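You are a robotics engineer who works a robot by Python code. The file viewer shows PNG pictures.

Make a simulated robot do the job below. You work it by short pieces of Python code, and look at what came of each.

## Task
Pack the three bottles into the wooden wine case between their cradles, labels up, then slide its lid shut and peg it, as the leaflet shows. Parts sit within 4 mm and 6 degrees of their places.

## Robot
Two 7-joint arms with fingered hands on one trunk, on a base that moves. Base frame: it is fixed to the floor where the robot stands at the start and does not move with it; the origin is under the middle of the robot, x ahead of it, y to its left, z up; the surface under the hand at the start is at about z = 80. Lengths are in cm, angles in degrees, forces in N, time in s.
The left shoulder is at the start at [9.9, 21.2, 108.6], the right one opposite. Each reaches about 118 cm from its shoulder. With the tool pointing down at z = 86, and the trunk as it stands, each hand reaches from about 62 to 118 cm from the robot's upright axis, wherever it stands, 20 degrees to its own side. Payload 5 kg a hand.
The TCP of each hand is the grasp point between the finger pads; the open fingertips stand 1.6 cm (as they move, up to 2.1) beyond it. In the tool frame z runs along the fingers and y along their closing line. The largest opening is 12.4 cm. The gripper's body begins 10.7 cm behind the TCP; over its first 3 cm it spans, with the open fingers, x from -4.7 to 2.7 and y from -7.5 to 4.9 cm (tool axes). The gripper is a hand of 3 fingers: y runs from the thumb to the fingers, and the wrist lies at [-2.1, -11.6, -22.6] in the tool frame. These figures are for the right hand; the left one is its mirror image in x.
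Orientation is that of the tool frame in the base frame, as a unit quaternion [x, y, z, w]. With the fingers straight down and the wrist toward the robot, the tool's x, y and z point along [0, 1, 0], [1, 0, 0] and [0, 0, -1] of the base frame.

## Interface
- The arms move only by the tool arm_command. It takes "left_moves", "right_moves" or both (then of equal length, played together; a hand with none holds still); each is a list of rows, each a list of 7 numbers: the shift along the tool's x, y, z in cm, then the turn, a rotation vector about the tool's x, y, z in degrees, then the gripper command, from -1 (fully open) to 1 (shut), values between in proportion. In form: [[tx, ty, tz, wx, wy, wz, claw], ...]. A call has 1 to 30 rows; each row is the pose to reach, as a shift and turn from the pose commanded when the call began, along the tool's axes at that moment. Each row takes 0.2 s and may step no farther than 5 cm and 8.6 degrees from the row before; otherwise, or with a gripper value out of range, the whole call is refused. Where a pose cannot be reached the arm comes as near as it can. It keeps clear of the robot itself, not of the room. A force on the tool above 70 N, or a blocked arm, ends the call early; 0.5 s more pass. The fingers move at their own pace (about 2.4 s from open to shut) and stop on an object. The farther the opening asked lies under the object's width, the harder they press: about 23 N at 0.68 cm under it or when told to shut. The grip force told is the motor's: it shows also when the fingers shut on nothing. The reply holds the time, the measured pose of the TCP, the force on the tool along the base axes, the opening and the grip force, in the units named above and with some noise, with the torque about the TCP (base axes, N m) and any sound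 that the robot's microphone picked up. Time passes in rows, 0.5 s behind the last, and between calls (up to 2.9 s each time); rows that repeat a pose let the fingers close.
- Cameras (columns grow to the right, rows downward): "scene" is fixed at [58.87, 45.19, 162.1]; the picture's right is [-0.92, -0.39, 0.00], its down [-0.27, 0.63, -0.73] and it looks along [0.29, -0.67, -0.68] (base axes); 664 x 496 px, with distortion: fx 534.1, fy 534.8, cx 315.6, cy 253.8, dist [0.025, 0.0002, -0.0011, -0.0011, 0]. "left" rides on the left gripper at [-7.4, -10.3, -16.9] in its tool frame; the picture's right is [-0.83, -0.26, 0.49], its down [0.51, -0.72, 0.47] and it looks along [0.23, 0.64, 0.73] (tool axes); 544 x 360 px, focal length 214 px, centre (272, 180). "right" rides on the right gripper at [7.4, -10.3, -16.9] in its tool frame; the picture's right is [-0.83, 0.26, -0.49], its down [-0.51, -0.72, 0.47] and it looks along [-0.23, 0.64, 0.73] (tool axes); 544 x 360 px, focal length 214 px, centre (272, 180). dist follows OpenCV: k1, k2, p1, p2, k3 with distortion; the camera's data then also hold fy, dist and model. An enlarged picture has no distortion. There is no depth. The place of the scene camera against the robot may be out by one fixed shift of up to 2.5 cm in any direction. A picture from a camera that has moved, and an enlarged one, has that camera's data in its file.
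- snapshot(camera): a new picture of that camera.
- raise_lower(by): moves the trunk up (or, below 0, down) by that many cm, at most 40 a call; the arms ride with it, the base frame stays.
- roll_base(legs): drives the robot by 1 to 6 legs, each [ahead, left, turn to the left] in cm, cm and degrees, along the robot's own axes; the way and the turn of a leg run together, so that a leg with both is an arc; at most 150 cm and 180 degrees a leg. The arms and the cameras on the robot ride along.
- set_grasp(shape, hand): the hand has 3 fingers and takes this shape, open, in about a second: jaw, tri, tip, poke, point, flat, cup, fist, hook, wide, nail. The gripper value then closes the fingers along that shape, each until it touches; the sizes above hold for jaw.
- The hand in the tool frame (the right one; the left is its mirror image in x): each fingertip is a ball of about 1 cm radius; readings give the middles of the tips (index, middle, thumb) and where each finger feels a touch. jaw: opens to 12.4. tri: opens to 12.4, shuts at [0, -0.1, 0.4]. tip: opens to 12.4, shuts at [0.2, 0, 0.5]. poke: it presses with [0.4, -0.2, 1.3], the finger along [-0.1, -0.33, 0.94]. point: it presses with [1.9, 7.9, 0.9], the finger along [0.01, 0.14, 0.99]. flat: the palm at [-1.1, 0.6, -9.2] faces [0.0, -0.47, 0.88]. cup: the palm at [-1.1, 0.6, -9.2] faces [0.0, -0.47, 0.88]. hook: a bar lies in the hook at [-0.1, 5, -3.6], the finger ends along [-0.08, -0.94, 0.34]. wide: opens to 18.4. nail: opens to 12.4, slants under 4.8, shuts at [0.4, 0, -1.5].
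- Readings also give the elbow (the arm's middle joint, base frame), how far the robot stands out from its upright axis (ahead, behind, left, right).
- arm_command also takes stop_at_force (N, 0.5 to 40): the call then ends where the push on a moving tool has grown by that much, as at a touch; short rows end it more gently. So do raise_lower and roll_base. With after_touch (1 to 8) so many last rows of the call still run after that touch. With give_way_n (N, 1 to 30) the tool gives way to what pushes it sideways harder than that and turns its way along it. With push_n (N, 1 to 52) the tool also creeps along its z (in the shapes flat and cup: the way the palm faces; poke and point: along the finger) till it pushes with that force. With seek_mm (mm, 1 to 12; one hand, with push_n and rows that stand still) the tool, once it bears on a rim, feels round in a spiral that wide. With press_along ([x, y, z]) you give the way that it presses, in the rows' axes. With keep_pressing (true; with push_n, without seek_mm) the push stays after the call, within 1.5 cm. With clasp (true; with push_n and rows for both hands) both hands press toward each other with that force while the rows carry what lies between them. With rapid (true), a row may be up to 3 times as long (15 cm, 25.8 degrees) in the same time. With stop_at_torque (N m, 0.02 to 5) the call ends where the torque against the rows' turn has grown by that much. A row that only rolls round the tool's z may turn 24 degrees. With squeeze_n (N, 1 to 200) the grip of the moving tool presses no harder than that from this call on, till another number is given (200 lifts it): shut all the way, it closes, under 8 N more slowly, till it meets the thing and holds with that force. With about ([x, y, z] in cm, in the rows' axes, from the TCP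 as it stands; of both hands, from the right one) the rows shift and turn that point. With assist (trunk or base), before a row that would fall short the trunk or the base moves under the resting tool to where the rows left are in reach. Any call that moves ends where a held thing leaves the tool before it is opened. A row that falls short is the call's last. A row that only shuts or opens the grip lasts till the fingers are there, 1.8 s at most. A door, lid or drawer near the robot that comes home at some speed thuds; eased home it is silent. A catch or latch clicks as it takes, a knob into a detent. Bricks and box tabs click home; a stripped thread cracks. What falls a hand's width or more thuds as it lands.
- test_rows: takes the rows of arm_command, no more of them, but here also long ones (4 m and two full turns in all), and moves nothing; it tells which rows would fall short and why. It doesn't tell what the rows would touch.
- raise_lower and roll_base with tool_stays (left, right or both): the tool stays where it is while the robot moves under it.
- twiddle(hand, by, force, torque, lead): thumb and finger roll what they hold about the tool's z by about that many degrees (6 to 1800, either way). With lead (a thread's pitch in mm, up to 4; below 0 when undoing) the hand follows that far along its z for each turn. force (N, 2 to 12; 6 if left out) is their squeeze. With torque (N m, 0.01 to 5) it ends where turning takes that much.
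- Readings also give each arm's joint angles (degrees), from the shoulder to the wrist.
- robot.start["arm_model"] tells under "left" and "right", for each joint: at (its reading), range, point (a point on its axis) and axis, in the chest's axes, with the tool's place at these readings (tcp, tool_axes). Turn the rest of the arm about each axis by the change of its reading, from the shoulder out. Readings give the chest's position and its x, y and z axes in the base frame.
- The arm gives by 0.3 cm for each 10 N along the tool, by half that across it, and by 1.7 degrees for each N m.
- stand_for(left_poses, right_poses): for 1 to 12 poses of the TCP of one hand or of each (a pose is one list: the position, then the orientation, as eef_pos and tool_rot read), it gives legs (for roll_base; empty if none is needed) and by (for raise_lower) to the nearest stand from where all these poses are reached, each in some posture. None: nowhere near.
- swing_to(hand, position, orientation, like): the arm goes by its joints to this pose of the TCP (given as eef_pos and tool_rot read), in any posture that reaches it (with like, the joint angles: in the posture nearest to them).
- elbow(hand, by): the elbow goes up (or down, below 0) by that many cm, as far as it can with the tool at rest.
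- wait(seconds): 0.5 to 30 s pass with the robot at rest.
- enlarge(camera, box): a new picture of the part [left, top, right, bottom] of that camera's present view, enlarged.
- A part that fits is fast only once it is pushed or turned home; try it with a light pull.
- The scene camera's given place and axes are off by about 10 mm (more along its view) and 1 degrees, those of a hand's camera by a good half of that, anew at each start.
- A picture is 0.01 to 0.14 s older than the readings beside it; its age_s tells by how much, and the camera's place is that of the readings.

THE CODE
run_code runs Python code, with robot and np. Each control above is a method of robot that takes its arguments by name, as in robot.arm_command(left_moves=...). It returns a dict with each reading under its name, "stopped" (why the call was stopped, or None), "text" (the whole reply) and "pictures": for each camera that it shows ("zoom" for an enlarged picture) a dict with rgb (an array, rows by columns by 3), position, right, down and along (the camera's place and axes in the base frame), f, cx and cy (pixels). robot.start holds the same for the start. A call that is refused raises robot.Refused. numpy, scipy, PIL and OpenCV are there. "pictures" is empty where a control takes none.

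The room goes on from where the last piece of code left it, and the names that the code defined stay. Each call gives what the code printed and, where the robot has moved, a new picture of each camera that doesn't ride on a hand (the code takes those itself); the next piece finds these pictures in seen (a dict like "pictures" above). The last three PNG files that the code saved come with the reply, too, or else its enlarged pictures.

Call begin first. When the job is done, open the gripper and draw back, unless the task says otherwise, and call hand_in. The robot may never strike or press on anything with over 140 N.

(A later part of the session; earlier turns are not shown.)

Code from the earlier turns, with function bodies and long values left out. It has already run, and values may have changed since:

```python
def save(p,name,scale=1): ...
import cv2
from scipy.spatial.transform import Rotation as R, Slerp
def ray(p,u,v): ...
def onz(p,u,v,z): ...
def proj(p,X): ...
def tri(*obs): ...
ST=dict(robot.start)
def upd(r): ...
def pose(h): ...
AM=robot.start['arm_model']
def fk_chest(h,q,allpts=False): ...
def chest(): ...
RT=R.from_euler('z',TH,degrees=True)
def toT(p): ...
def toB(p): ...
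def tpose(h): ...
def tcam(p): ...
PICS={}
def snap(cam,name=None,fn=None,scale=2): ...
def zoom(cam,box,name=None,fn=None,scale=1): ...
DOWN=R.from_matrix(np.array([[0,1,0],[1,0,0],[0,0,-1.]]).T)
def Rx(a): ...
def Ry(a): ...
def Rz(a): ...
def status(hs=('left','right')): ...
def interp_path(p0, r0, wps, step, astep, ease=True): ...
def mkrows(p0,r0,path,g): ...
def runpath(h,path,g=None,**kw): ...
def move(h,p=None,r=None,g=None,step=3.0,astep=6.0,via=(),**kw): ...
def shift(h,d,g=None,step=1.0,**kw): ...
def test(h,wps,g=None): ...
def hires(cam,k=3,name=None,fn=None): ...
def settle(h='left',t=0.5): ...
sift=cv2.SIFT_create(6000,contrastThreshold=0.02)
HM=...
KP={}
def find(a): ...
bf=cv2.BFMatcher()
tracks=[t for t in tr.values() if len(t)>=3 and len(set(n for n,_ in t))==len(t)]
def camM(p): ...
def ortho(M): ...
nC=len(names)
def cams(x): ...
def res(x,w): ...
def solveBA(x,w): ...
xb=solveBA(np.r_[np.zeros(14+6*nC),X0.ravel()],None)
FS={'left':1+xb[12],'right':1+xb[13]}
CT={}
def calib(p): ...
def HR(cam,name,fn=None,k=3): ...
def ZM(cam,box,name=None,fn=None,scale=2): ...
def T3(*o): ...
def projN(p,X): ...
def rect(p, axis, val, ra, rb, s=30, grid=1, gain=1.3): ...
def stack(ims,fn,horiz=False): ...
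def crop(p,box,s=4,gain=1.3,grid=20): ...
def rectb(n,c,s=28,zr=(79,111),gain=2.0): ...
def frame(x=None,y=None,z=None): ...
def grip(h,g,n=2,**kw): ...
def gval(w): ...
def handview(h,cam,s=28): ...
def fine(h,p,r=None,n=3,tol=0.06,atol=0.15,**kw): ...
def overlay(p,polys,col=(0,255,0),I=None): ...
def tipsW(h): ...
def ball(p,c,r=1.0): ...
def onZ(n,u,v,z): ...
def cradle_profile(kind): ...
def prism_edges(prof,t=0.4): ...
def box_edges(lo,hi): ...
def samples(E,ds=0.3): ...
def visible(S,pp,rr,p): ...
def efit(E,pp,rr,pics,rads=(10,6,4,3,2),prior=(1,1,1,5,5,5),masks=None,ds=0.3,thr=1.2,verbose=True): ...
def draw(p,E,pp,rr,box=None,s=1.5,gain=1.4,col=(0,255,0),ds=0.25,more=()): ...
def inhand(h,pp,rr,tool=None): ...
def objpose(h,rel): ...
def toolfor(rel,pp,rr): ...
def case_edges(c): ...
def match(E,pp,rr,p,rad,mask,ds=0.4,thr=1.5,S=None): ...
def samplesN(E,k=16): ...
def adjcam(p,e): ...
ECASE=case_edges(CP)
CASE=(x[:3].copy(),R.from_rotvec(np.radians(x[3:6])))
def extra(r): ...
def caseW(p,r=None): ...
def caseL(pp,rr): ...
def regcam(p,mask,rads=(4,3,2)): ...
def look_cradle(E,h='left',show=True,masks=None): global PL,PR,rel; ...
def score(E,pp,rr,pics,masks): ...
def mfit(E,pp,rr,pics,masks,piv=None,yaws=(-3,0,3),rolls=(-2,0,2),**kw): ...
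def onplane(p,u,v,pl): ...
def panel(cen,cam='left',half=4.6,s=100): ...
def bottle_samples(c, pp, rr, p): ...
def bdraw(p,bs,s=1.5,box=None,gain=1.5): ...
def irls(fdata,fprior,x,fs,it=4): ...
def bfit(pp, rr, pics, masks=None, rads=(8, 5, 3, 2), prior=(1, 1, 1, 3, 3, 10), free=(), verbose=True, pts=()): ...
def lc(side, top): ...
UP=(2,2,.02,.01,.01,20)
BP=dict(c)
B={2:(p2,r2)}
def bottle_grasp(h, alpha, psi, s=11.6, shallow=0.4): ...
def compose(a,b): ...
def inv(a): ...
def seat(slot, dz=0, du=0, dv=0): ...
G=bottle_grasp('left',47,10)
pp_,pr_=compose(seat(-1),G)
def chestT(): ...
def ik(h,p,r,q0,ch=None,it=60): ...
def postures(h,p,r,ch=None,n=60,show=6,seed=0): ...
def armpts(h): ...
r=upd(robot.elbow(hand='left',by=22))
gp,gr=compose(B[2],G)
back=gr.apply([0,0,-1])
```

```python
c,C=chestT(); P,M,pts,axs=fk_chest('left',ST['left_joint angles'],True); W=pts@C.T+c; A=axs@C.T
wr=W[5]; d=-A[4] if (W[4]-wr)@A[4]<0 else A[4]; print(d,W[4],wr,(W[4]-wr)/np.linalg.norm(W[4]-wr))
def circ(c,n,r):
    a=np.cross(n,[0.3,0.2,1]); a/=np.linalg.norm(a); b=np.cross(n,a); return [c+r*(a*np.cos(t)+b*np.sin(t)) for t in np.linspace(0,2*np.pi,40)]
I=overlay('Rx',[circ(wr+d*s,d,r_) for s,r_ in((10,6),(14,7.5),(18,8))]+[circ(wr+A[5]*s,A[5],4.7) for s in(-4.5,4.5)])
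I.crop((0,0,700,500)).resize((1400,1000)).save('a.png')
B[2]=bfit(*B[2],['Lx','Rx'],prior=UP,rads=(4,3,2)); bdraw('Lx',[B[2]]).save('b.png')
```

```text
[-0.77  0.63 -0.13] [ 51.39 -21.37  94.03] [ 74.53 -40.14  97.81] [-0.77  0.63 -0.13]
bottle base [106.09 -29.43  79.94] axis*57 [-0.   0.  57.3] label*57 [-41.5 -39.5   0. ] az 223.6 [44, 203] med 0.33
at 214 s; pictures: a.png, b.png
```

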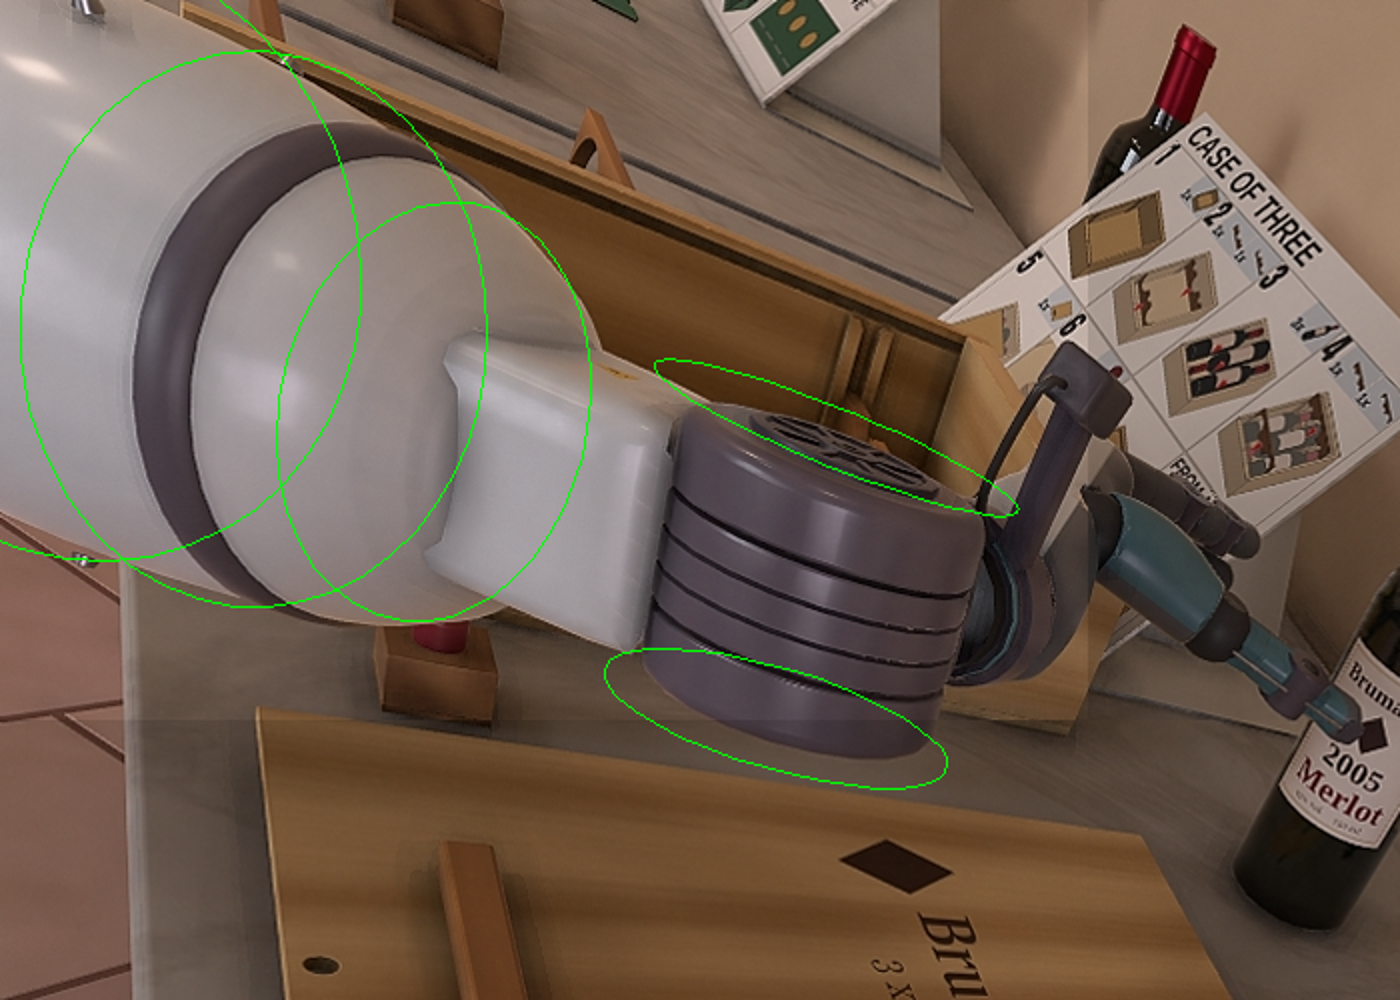

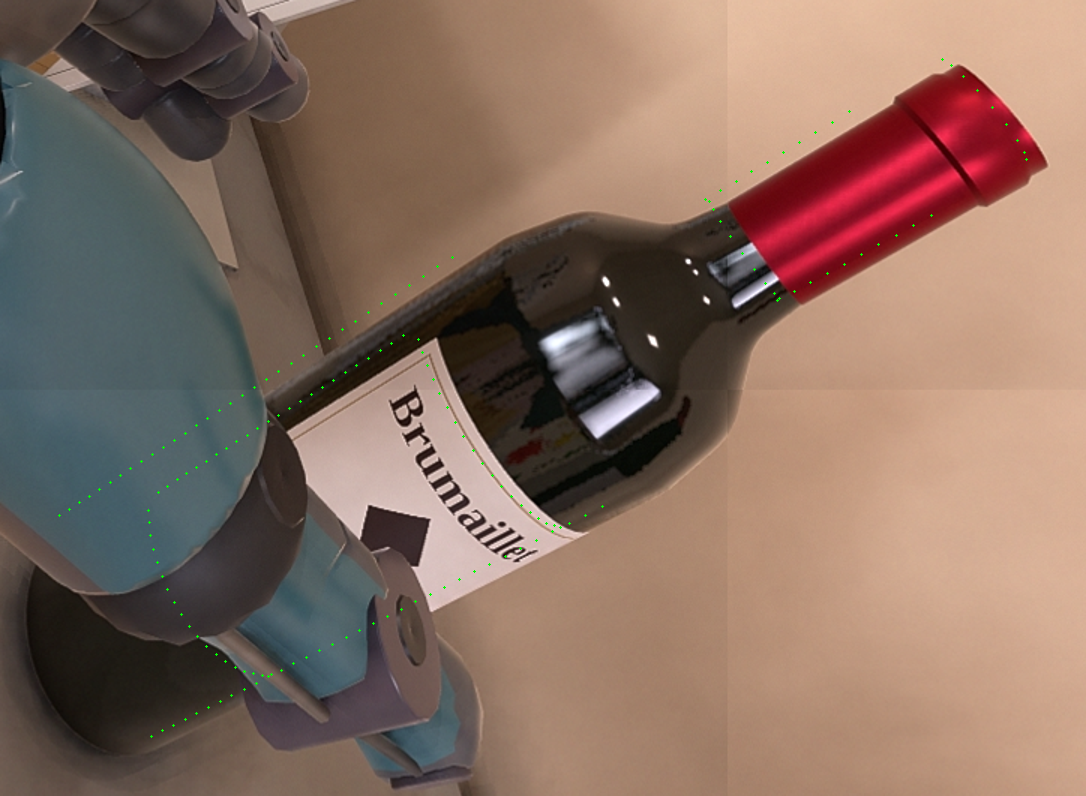

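```python
Xs=xb[14+6*nC:].reshape(-1,3)
DB=[(ti,KP[n][1][k]) for ti,t in enumerate(tracks) for n,k in t]; DBi=np.array([a for a,_ in DB]); DBd=np.array([b for _,b in DB])
def featmatch(p,mask=None,rad=25):
    g=cv2.cvtColor(p['rgb'],cv2.COLOR_RGB2GRAY); m=np.full(g.shape,255,np.uint8)
    for mk in(mask or [HM[p['cam']]]): cv2.fillPoly(m,[np.array(mk,'int32')],0)
    k,d=sift.detectAndCompute(g,m); uv=np.array([q.pt for q in k])+0.25; pr=projN(p,Xs); out=[]
    for i,ms in enumerate(bf.knnMatch(d,DBd,k=8)):
        t=DBi[ms[0].trainIdx]; o=[q for q in ms if DBi[q.trainIdx]!=t]
        if (not o or ms[0].distance<0.8*o[0].distance) and np.linalg.norm(pr[t]-uv[i])<rad: out.append((t,*uv[i]))
    out=np.array(out); return Xs[out[:,0].astype(int)],out[:,1:]
p=PICS['Lx']; X,uv=featmatch(p); print(len(X),np.median(projN(p,X)-uv,0))
print(p['position'],p['tool'][0]+p['tool'][1].apply(CT['left'][0]))
raw=snap('left'); print(raw['position'],raw['tool'][1].inv().apply(raw['position']-raw['tool'][0]),raw['tool'][1].inv().apply(np.array([raw['right'],raw['down'],raw['along']])).round(4).tolist())
I=draw(p,ECASE,*CASE,box=(0,0,1100,600),s=1.4); I.save('a.png')
```

```text
66 [-5.88 -1.7 ]
[ 82.17 -39.   106.11] [ 81.86 -38.82 105.74]
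[ 81.93 -39.13 106.37] [ -7.74 -10.37 -16.73] [[-0.8293, -0.2588, 0.4952], [0.5067, -0.722, 0.4713], [0.2356, 0.6418, 0.7298]]
at 216 s; pictures: a.png
```

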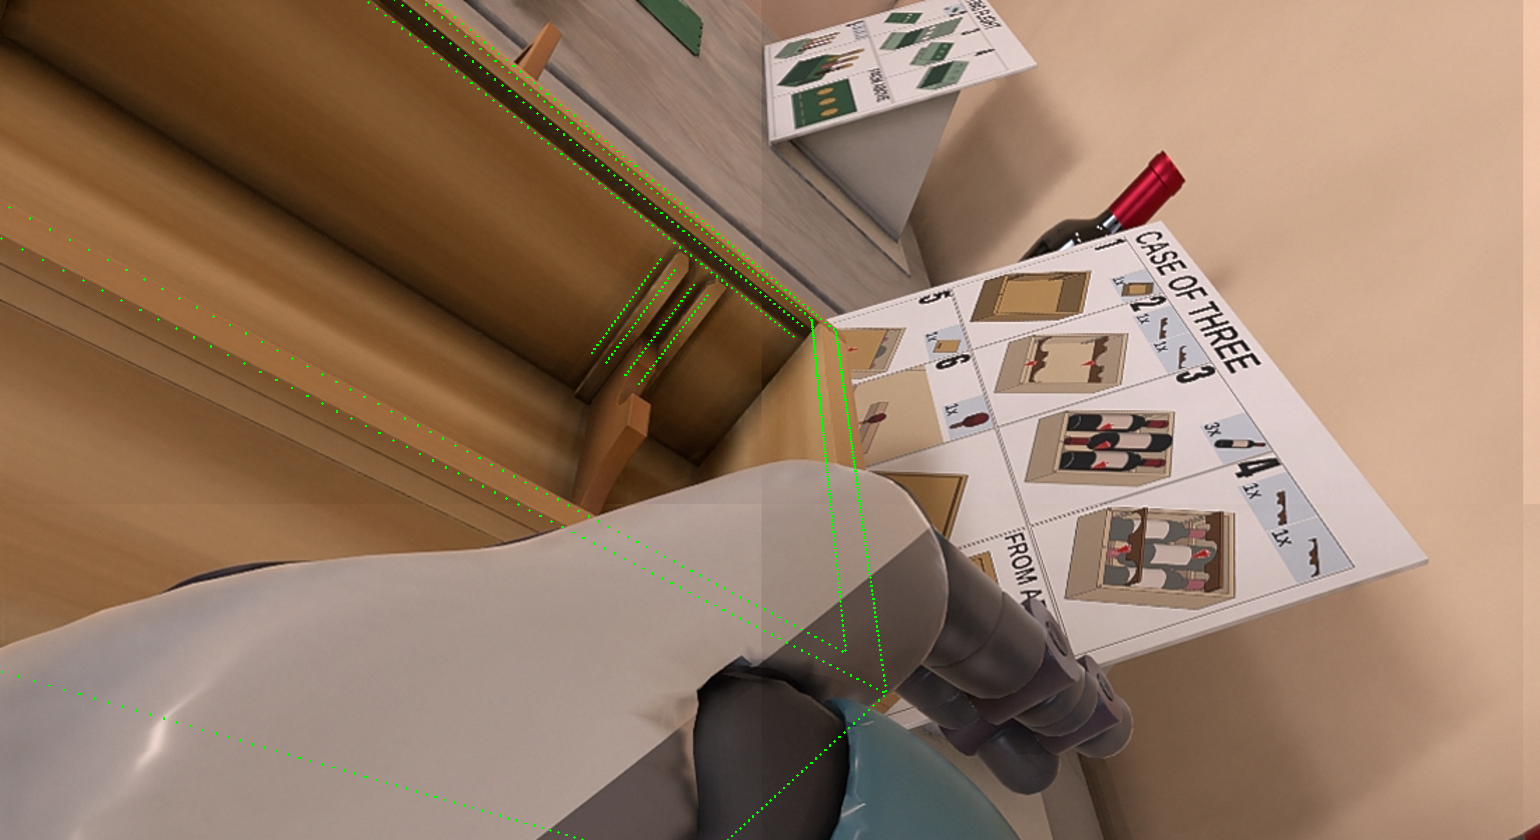

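```python
for i in range(2):
    settle(t=1.0); status('left'); print(ST['chest position'],ST['robot x, y, heading'])
    raw=snap('left'); print(raw['position'],raw['tool'][1].inv().apply(raw['position']-raw['tool'][0]))
p=HR('left','Lx'); X,uv=featmatch(p); print(len(X),np.median(projN(p,X)-uv,0))
stack([bdraw(p,[B[2]],1.2),draw(p,ECASE,*CASE,box=(0,0,800,500),s=1.3)],'a.png')
```

```text
left p [ 97.42 -29.19  96.  ] rv/DOWN [-62.69 -61.1   72.14] F [-0.09 -0.04 -0.6 ] T [0.   0.   0.02] open 11.74 grip 0.1
    q [64.6, 15.2, -47.4, 76.3, -41.3, -76.2, 164.5] elbow [ 38.69 -13.99  95.09]
[-12.85, -43.7, 129.21] [-16.31, -42.38, -21.0]
[ 81.93 -39.13 106.37] [ -7.71 -10.36 -16.72]
left p [ 97.42 -29.19  96.  ] rv/DOWN [-62.69 -61.1   72.14] F [ 0.28  0.11 -0.2 ] T [0.   0.   0.04] open 11.74 grip 0.2
    q [64.6, 15.2, -47.4, 76.3, -41.3, -76.2, 164.5] elbow [ 38.69 -13.99  95.09]
[-12.85, -43.7, 129.21] [-16.31, -42.38, -21.0]
[ 81.93 -39.13 106.37] [ -7.71 -10.36 -16.72]
66 [-6.03 -1.78]
at 227 s; pictures: scene, a.png
```

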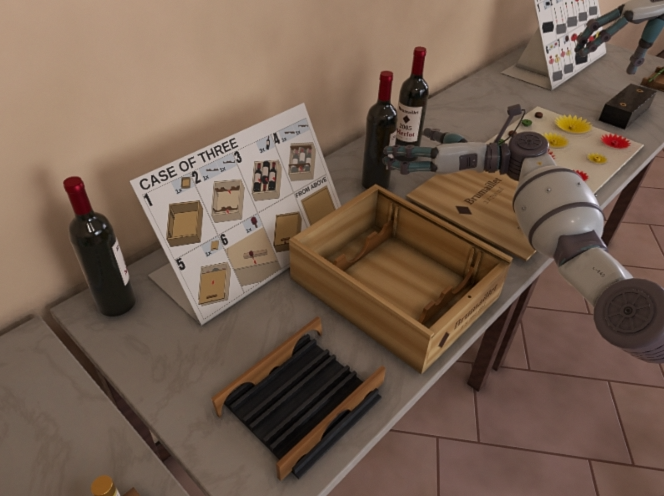

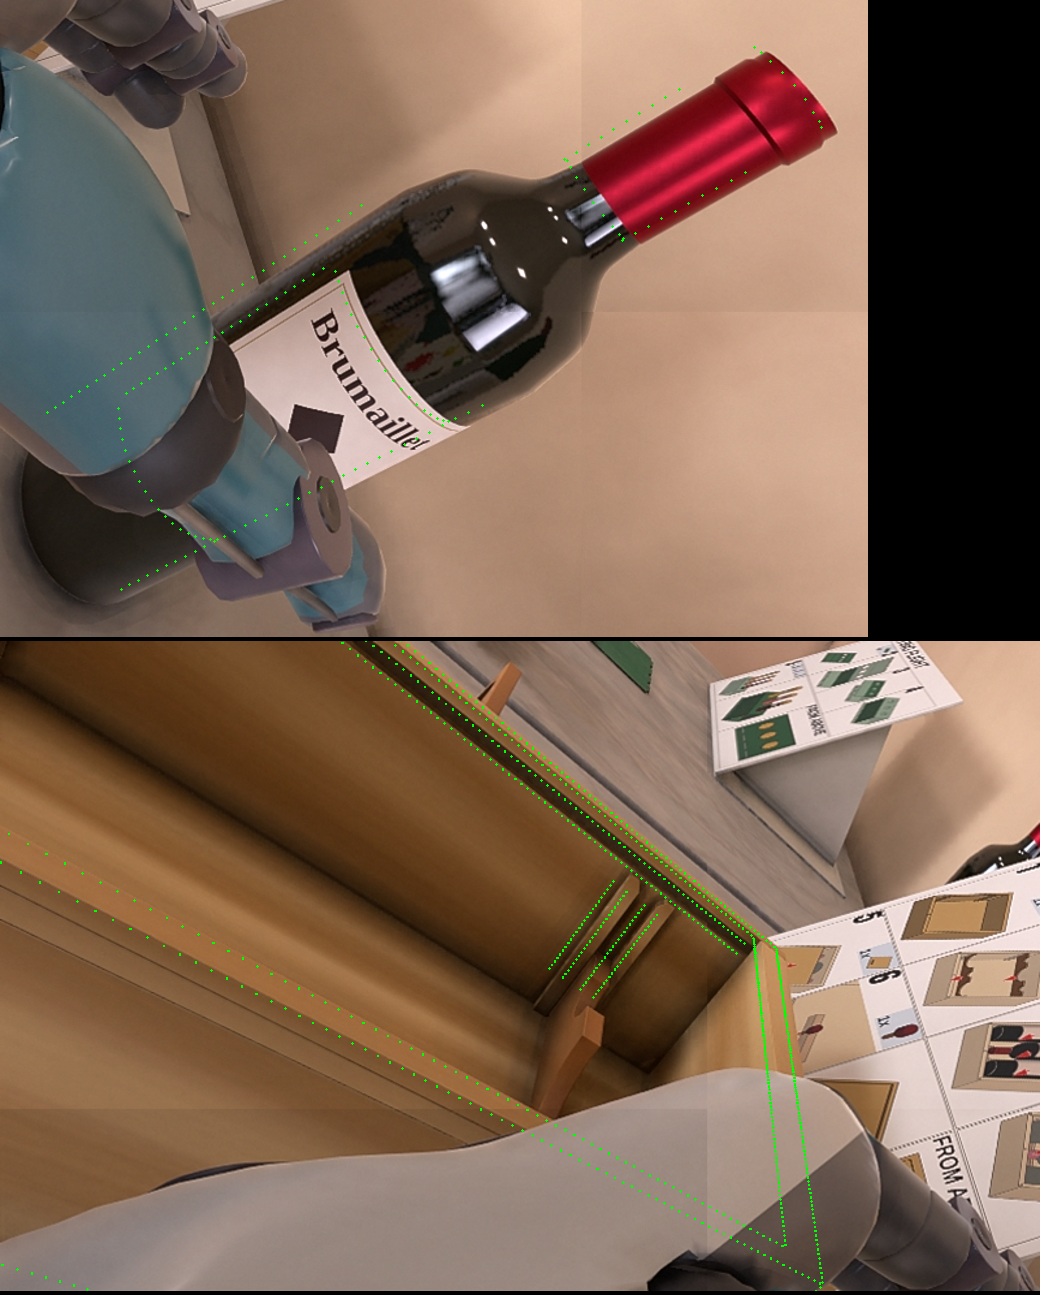

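```python
def toolcam(p,tool=None):
    q=dict(p); tp,tr_=tool or p['tool']; q['position']=tp+tr_.apply(CT[p['cam']][0]); q['right'],q['down'],q['along']=(tr_*CT[p['cam']][1]).as_matrix().T; return q
q=toolcam(p); print('tool based',np.median(projN(q,X)-uv,0))
def reloc(p,mask=None,bottles=(),prior=(.3,.3,.3,.4,.4,.4),rads=(8,5,3,2),use_case=True,feat=True,edges=()):
    mask=mask or [HM[p['cam']]]; e=np.zeros(6)
    X,uv=featmatch(p,mask) if feat else (np.zeros((0,3)),np.zeros((0,2)))
    fp=lambda y:y/np.array(prior)
    if len(X)>5: e=irls(lambda y:(projN(adjcam(p,y),X)-uv).ravel(),fp,e,3,3)
    for rad in rads:
        q=adjcam(p,e); MM=[]
        for S,(a,b) in ([(samples(ECASE,0.5),CASE)] if use_case else [])+[(bottle_samples(BP,*b,q),b) for b in bottles]+[(samples(E,0.5),b) for E,b in edges]:
            idx,m,nn,w=match(None,a,b,q,rad,mask,S=S,thr=2)
            if len(idx): MM.append((a+b.apply(S[idx,:3]),m,nn,w))
        def f(y):
            q=adjcam(p,y); return np.concatenate([(projN(q,X)-uv).ravel()]+[w*np.einsum('ij,ij->i',projN(q,W)-m,nn) for W,m,nn,w in MM])
        e=irls(f,fp,e,max(.7,rad/4))
    q=adjcam(p,e); h=p['cam']; M=R.from_matrix(camM(q)); tr2=M*CT[h][1].inv(); tp2=q['position']-tr2.apply(CT[h][0])
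    print(h,'reloc n',len(X),[len(m[0]) for m in MM],'med %.2f'%np.median(np.abs(f(e))),'true tool - reading',tp2-p['tool'][0],(tr2*p['tool'][1].inv()).as_rotvec(degrees=True))
    q['tool_true']=(tp2,tr2); return q
B[2]=bfit(*B[2],['R7','R8','L3','L2','Rx','L5'],prior=UP,rads=(4,3,2))
q2=reloc(q,bottles=[B[2]],rads=(14,8,5,3,2)); print(q2['position'],p['position'],q['position'])
stack([bdraw(q2,[B[2]],1.2),draw(q2,ECASE,*CASE,box=(0,0,800,500),s=1.3)],'a.png')
q3=reloc(toolcam(PICS['Rx']),bottles=[B[2],B[3]])
```

```text
tool based [-2.04 -1.36]
bottle base [106.17 -29.42  79.92] axis*57 [-0.   0.  57.3] label*57 [-40.3 -40.8   0. ] az 225.4 [171, 141, 110, 85, 203, 155] med 0.32 
left reloc n 66 [262, 92] med 0.25 true tool - reading [-0.07  0.07  0.  ] [-0.01  0.21  0.15]
[ 81.85 -38.8  105.83] [ 82.17 -39.   106.11] [ 81.86 -38.83 105.77]
right reloc n 73 [569, 205, 149] med 0.23 true tool - reading [-0.09 -0.15  0.03] [ 0.07  0.15 -0.02]
at 227 s; pictures: a.png
```

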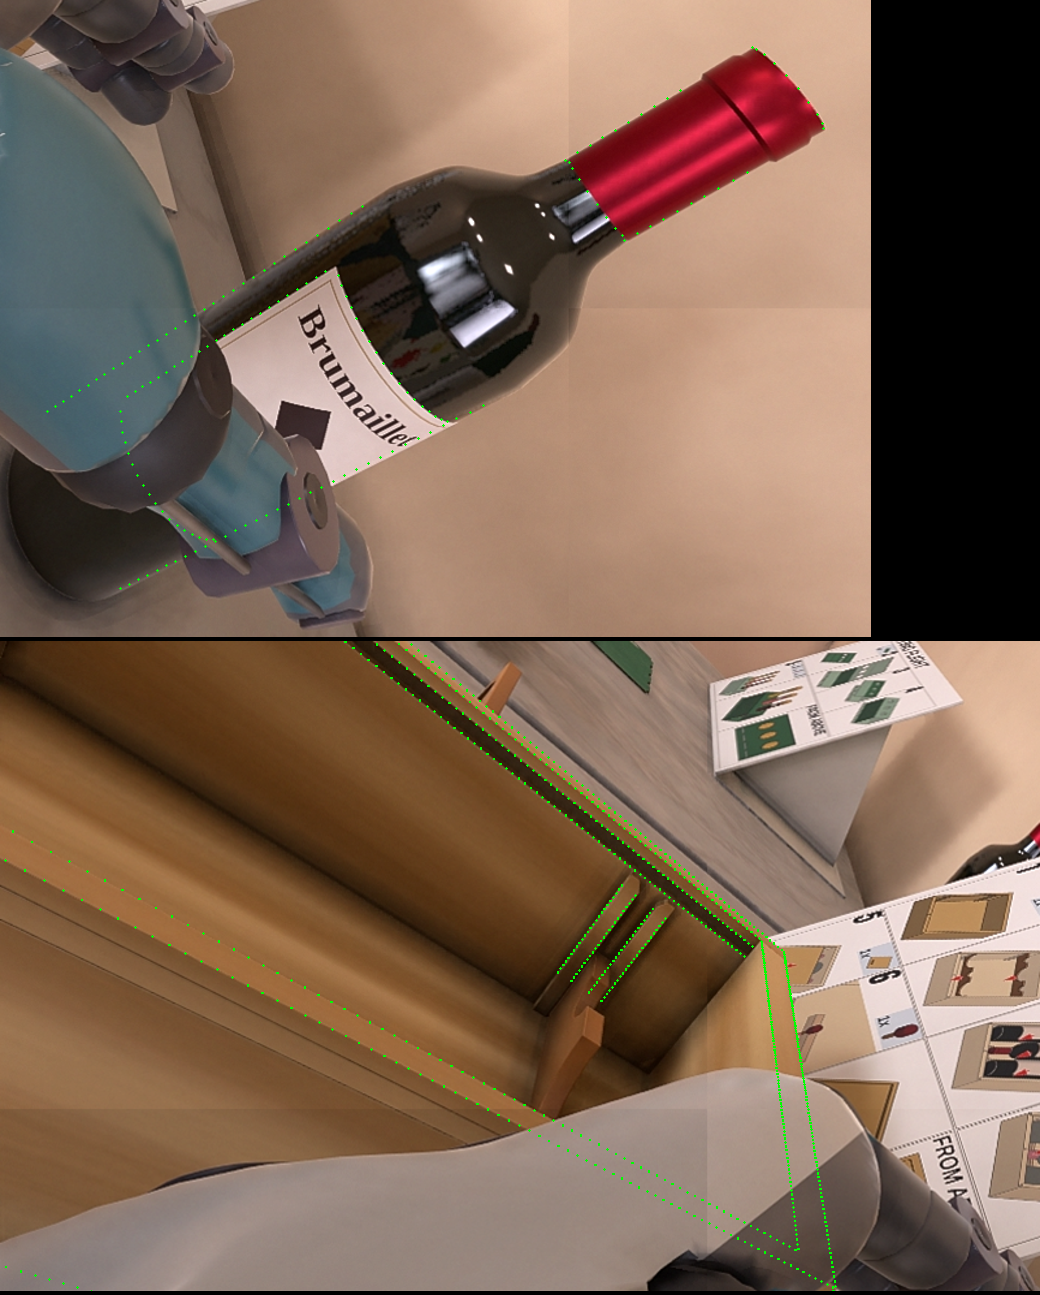

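```python
def calib(p):
    h=p['cam']
    if h=='scene': return p
    p.update(toolcam(p)); p['f']=p['f']*FS[h]; return p
gp,gr=compose(B[2],G); gp=gp+[0.07,-0.07,0]; back=gr.apply([0,0,-1])
move('left',gp+back*4,gr,step=1.0,stop_at_force=4); armpts('left')
move('left',gp,gr,step=0.7,stop_at_force=4); fine('left',gp,gr,n=2); status('left'); armpts('left')
grip('left',gval(8.6),3); print(ST['left_touch'])
p=HR('left','Lx'); bdraw(p,[B[2]],1.3).save('a.png')
HR('right','Rx'); crop('Rx',(100,100,900,620),1.6,grid=0).save('b.png')
```

```text
left elbow [ 40. -18.  95.] wrist [ 78.6 -40.3  94.5] bulge [ 63.5 -30.7  93.7] j6 axis [-0.05 -0.17 -0.98]
left p [105.44 -29.5   91.88] rv/DOWN [-62.77 -60.77  71.83] F [0.32 0.02 0.3 ] T [ 0.    0.02 -0.01] open 11.74 grip 0.1
    q [70.6, 7.1, -45.5, 53.0, -46.6, -64.4, 172.5] elbow [ 42.81 -20.51  97.92]
left elbow [ 43. -21.  98.] wrist [ 82.4 -40.3  93.3] bulge [ 66.7 -31.5  94. ] j6 axis [-0.1  -0.1  -0.99]
left opening 8.56 grip 0.0 tips [[-0.82, 5.31, 0.53], [1.57, 5.2, 0.53], [0.03, -5.31, 0.42]] 
None
at 238 s; pictures: scene, a.png, b.png
```

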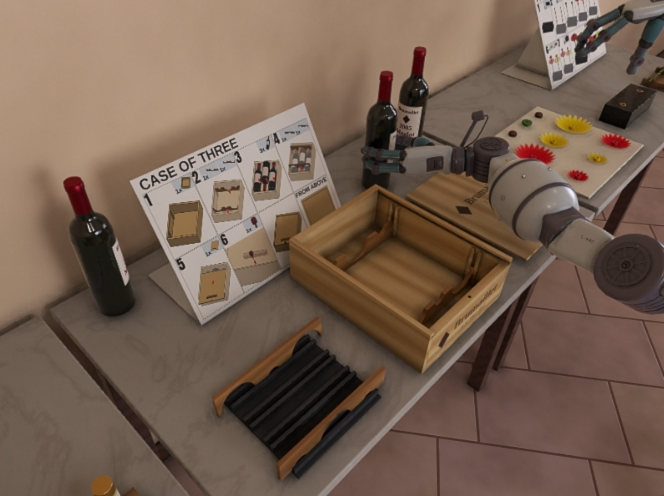

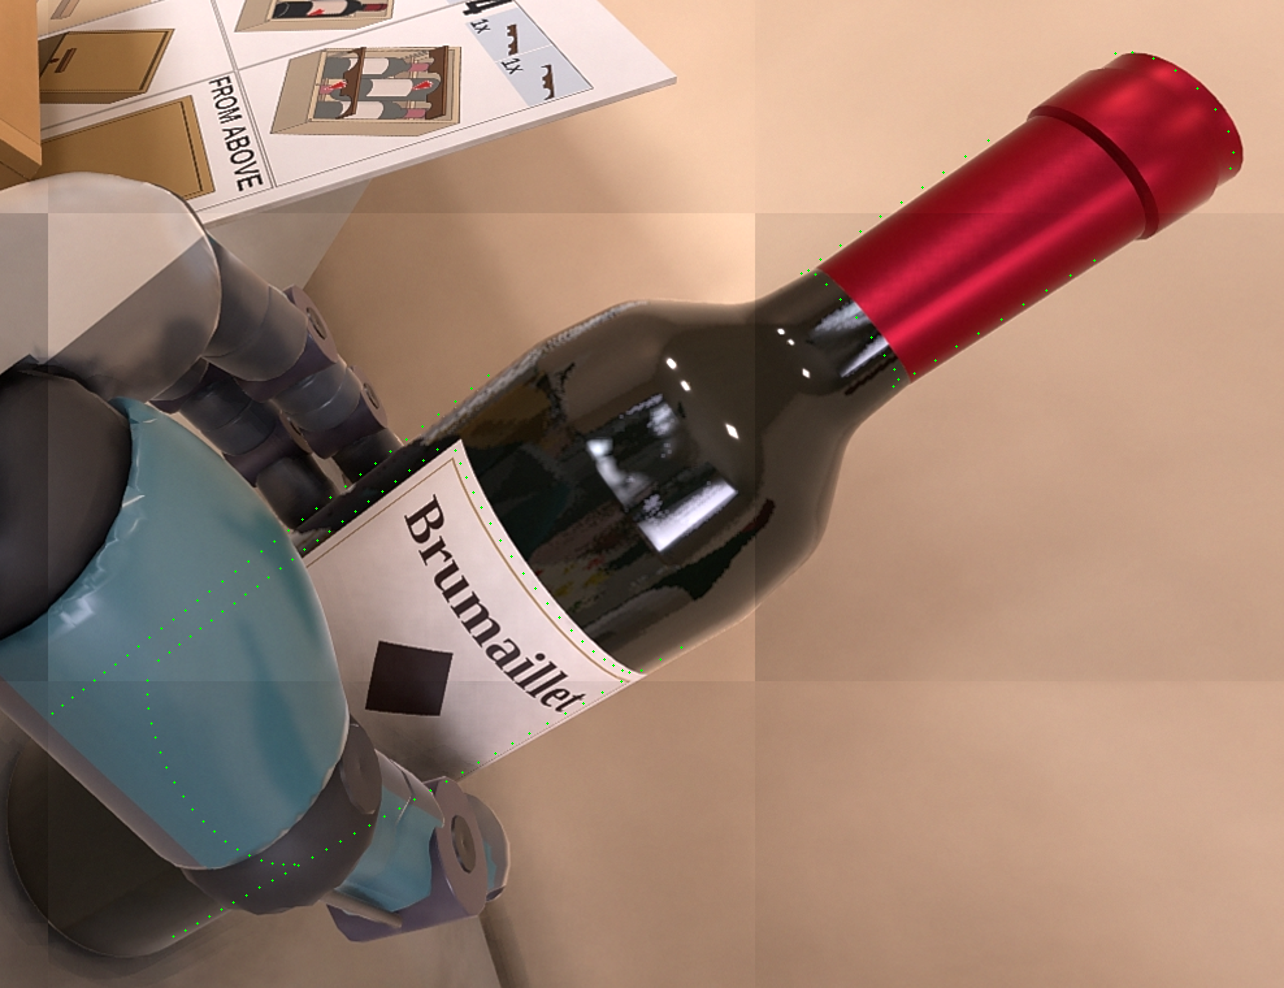

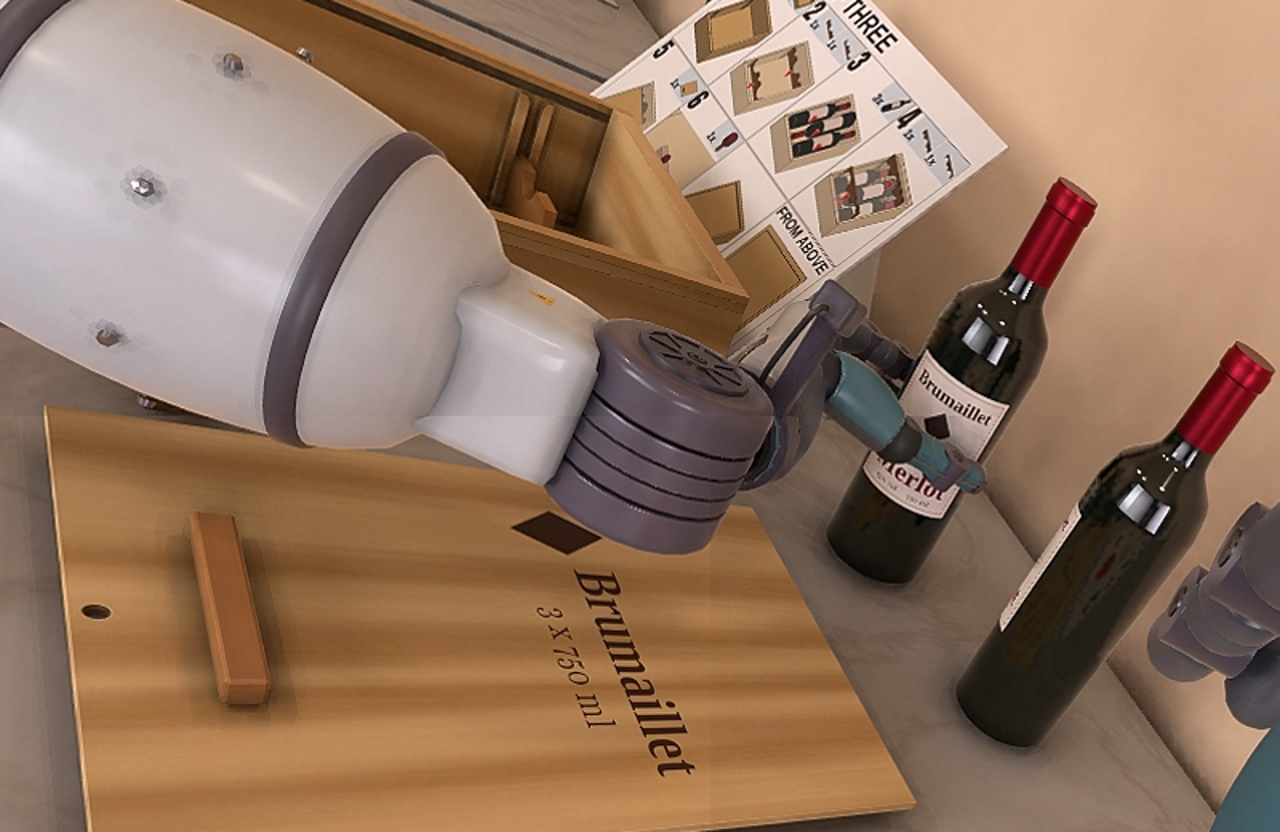

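```python
def meanF(h):
    r=settle(t=0.6); return toT(r.get(h+'_mean force',r[h+'_force']))
LMASKB=[[0,450],[380,375],[560,315],[660,335],[760,430],[830,540],[720,620],[770,720],[850,800],[900,880],[860,950],[740,950],[660,850],[480,720],[350,900],[60,1080],[0,1080]]
F0=meanF('left'); T0=toT(ST['left_ft_torque'])
grip('left',1,5,squeeze_n=6); print(ST['left_touch'])
grip('left',1,5,squeeze_n=200); print(ST['left_touch']); status('left')
p=HR('left','Lx'); b=bfit(*B[2],['Lx'],masks=[[LMASKB]],prior=(.5,.5,.2,1,1,5),rads=(12,8,5,3,2)); rel0=inhand('left',*b)
shift('left',[0,0,2.0],step=0.4); print('F',meanF('left')-F0,'T',toT(ST['left_ft_torque'])-T0); status('left'); print(ST['left_touch'],ST['left_fingertips'])
p=HR('left','Lx'); b=bfit(*objpose('left',rel0),['Lx'],masks=[[LMASKB]],prior=(.5,.5,.5,2,2,5),rads=(12,8,5,3,2)); rel=inhand('left',*b)
def grasp_report(rel):
    c=rel[0]+rel[1].apply([0,0,11.6]); lb=rel[1].apply([1,0,0]); ax=rel[1].apply([0,0,1])
    print('  in hand: s=11.6 point',c,'axis*57',ax*57.3,'label angle %.1f'%np.degrees(np.arcsin(-lb[1])))
grasp_report(inv(G)); grasp_report(rel0); grasp_report(rel)
bdraw(p,[b],1.2).save('a.png')
```

```text
left opening 6.48 grip 6.0 tips [[-0.91, 4.17, 0.5], [1.65, 4.21, 0.55], [-0.02, -4.44, 0.3]] 
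[[-0.75, 3.4, 0.53], [1.64, 3.33, 0.5], [0.0, -3.56, 0.57]]
left opening 6.16 grip 23.0 tips [[-0.79, 4.11, 0.53], [1.65, 4.21, 0.55], [0.02, -4.19, 0.28]] 
[[-0.71, 3.44, 0.43], [1.65, 3.48, 0.53], [-0.02, -3.46, 0.6]]
left p [105.41 -29.43  91.77] rv/DOWN [-62.75 -60.53  71.8 ] F [-0.26  0.11  0.6 ] T [ 0.01 -0.03 -0.08] open 6.16 grip 23.0
    q [70.6, 7.2, -45.5, 53.0, -46.6, -64.3, 172.6] elbow [ 42.82 -20.79  98.13]
bottle base [106.06 -29.62  80.06] axis*57 [ 0.5  0.4 57.3] label*57 [-40.2 -40.8   0.6] az 225.4 [92] med 0.28 
F [ -0.02   0.33 -12.63] T [-0.03  0.13 -0.04]
left p [105.41 -29.58  93.73] rv/DOWN [-62.47 -60.59  72.01] F [ -0.58   0.09 -12.5 ] T [-0.01  0.11 -0.02] open 6.01 grip 22.7
    q [70.7, 7.5, -44.4, 55.8, -45.5, -65.5, 169.4] elbow [ 43.1  -20.19  98.12]
[[-0.76, 3.28, 0.53], [1.5, 3.39, 0.53], [0.09, -3.62, 0.55]] [[-0.83, 4.04, 0.46], [1.58, 4.11, 0.52], [0.09, -4.3, 0.28]]
bottle base [105.75 -29.66  81.88] axis*57 [ 1.9 -0.5 57.3] label*57 [-39.9 -41.1   0.9] az 225.9 [91] med 0.25 
  in hand: s=11.6 point [0.1  0.   0.82] axis*57 [-56.43   0.    -9.95] label angle 47.0
  in hand: s=11.6 point [-0.03 -0.08  0.76] axis*57 [-56.53   0.58  -9.36] label angle 47.7
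  in hand: s=11.6 point [ 0.13 -0.16  0.75] axis*57 [-56.71  -0.26  -8.17] label angle 47.9
at 245 s; pictures: scene, a.png
```

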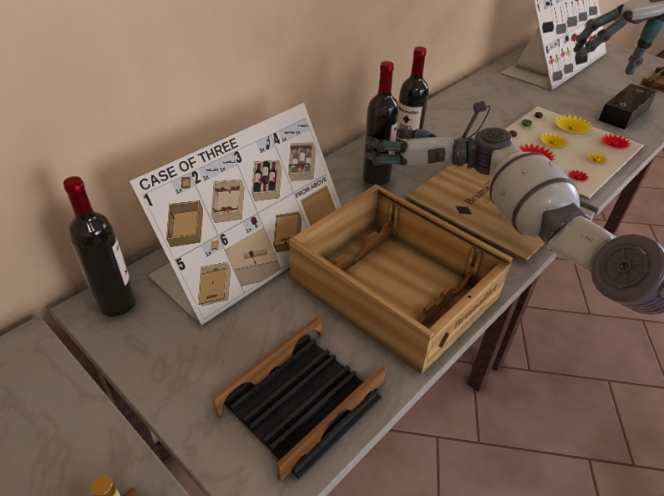

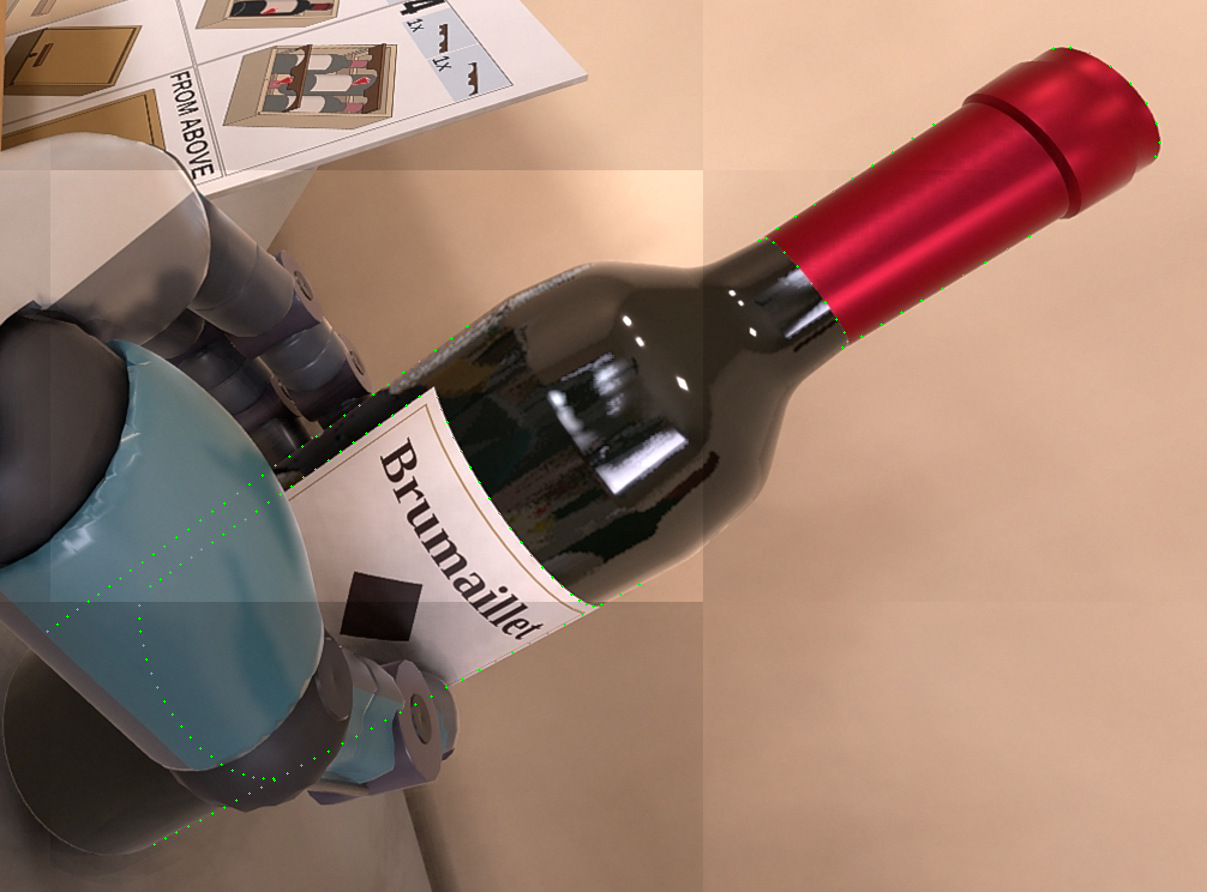

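```python
def meanT(h,n=4):
    Fs=[];Ts=[]
    for i in range(n):
        r=settle(t=0.5); Fs.append(toT(r.get(h+'_mean force',r[h+'_force']))); Ts.append(toT(r[h+'_ft_torque']))
    return np.mean(Fs,0),np.mean(Ts,0)
p0,r0=tpose('left')
move('left',p0+[-1,0,4],Ry(40)*r0,step=1.5,astep=4,via=[(p0+[0,0,3],r0)]); Fm,Tm=meanT('left',3); status('left'); print(ST['left_touch'])
p=HR('left','Lx'); b=bfit(*objpose('left',rel),['Lx'],masks=[[LMASKB]],prior=(.5,.5,.5,2,2,5),rads=(12,8,5,3,2)); rel=inhand('left',*b); grasp_report(rel)
def com_s(h,b,Fm,Tm):
    tp=tpose(h)[0]; ax=b[1].apply([0,0,1]); Fw=np.array([0,0,Fm[2]]); a=np.cross(ax,Fw); t0=np.cross(b[0]-tp,Fw)
    return ((Tm*100-t0)@a)/(a@a)
print(Fm,Tm,'COM at s=',com_s('left',b,Fm,Tm))
bdraw(p,[b],1.0).save('a.png')
```

```text
left p [104.56 -29.49  97.76] rv/DOWN [-32.43 -30.05  84.7 ] F [ -0.74  -0.29 -11.4 ] T [-0.    0.06  0.05] open 5.99 grip 23.1
    q [80.9, 4.2, -35.4, 55.8, -16.2, -87.1, 123.9] elbow [ 47.96 -22.32 105.72]
[[-0.83, 3.31, 0.52], [1.58, 3.31, 0.49], [0.01, -3.54, 0.63]]
bottle base [ 97.38 -29.87  88.38] axis*57 [37.8  0.7 43.1] label*57 [-29.7 -41.1  26.7] az 234.2 [86] med 0.25 
  in hand: s=11.6 point [ 0.06 -0.22  0.81] axis*57 [-56.63   1.08  -8.68] label angle 47.8
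[ -0.06   0.2  -12.28] [0.01 0.05 0.02] COM at s= 11.512503286634315
at 250 s; pictures: scene, a.png
```

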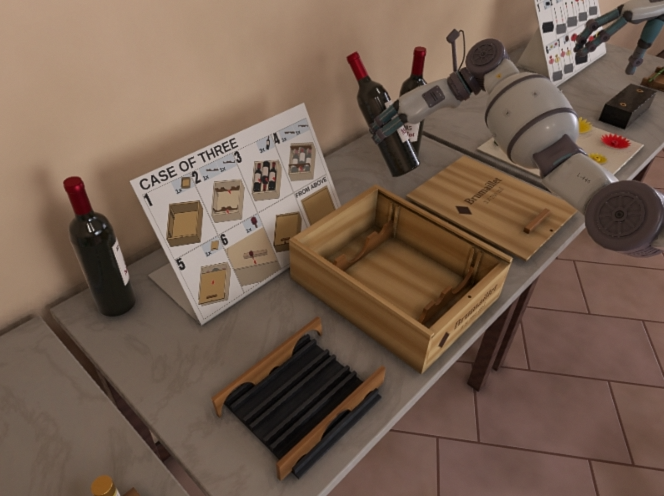

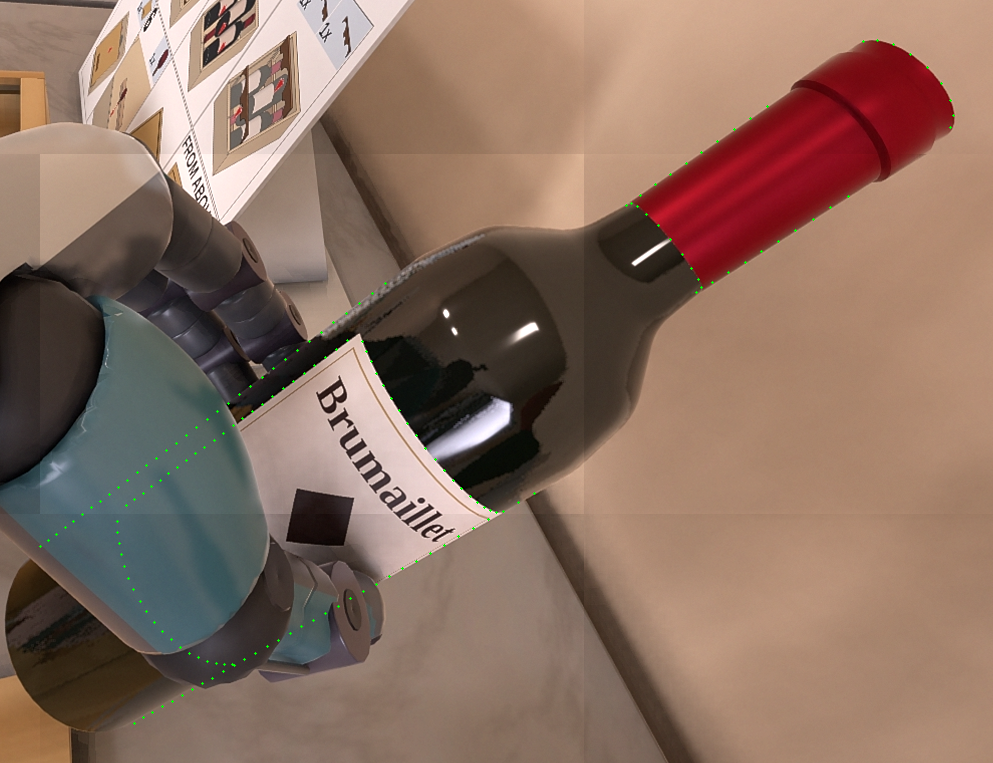

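```python
tp,tr_=toolfor(rel,*seat(-1,dz=13,dv=0.5))
p0,r0=tpose('left')
wps=[(np.array([96,-29.5,104.]),r0),(np.array([82,-26,102.]),tr_),(tp,tr_)]
test('left',wps+[toolfor(rel,*seat(-1))])
move('left',tp,tr_,via=wps[:-1],step=2.2,astep=5); status('left'); armpts('left'); print(ST['left_touch'])
def camtool(h,campos,target,pix=None,up=(0,0,1),roll=0):
    # tool pose that puts the camera at campos with target at its axis
    a=np.array(target,float)-campos; a/=np.linalg.norm(a); r_=np.cross(a,up); r_/=np.linalg.norm(r_); M=R.from_matrix(np.array([r_,np.cross(a,r_),a]).T)*Rz(roll)
    if pix is not None:
        d=np.array([(pix[0]-816)/643,(pix[1]-540)/643,1]); d/=np.linalg.norm(d); v=np.cross(d,[0,0,1]); M=M*R.from_rotvec(v/np.linalg.norm(v)*np.arccos(d[2]))
    tr_=M*CT[h][1].inv(); return np.array(campos,float)-tr_.apply(CT[h][0]),tr_
p=HR('left','Lx','b.png'); b=bfit(*objpose('left',rel),['Lx'],masks=[[LMASKB]],prior=(.5,.5,.5,2,2,5),rads=(12,8,5,3,2)); rel=inhand('left',*b); grasp_report(rel)
test('right',[([62,-40,104],Rz(25)*Ry(-10)*DOWN)])
```

```text
every row is in reach
left fingertips at the last pose, as now bent (base frame): [[68.5, -36.8, 81.9], [66.5, -35.6, 82.1], [65.7, -41.5, 88.2]]
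left p [ 76.4  -10.6   98.32] rv/DOWN [-30.96  43.37  79.72] F [ -0.15  -0.17 -12.5 ] T [ 0.05 -0.   -0.04] open 5.99 grip 22.5
    q [84.9, 50.5, -52.6, 79.7, 82.5, -102.9, 107.4] elbow [ 35.78  11.07 114.94]
left elbow [ 36.  11. 115.] wrist [ 77.6  -1.5 122.1] bulge [ 61.2   4.9 118.7] j6 axis [-0.39 -0.89  0.22]
[[-0.79, 3.6, 0.54], [1.67, 3.57, 0.66], [-0.02, -3.38, 0.66]]
bottle base [ 64.63 -11.62  97.4 ] axis*57 [57.2  1.1  2.3] label*57 [-2.4  4.6 57.1] az 117.2 [52] med 0.61 
  in hand: s=11.6 point [ 0.04 -0.19  0.91] axis*57 [-56.2   -0.25 -11.15] label angle 43.6
every row is in reach
right fingertips at the last pose, as now bent (base frame): [[49.6, -58.7, 104.9], [49.9, -61.2, 104.9], [35.7, -60.4, 102.7]]
at 258 s; pictures: scene, b.png
```

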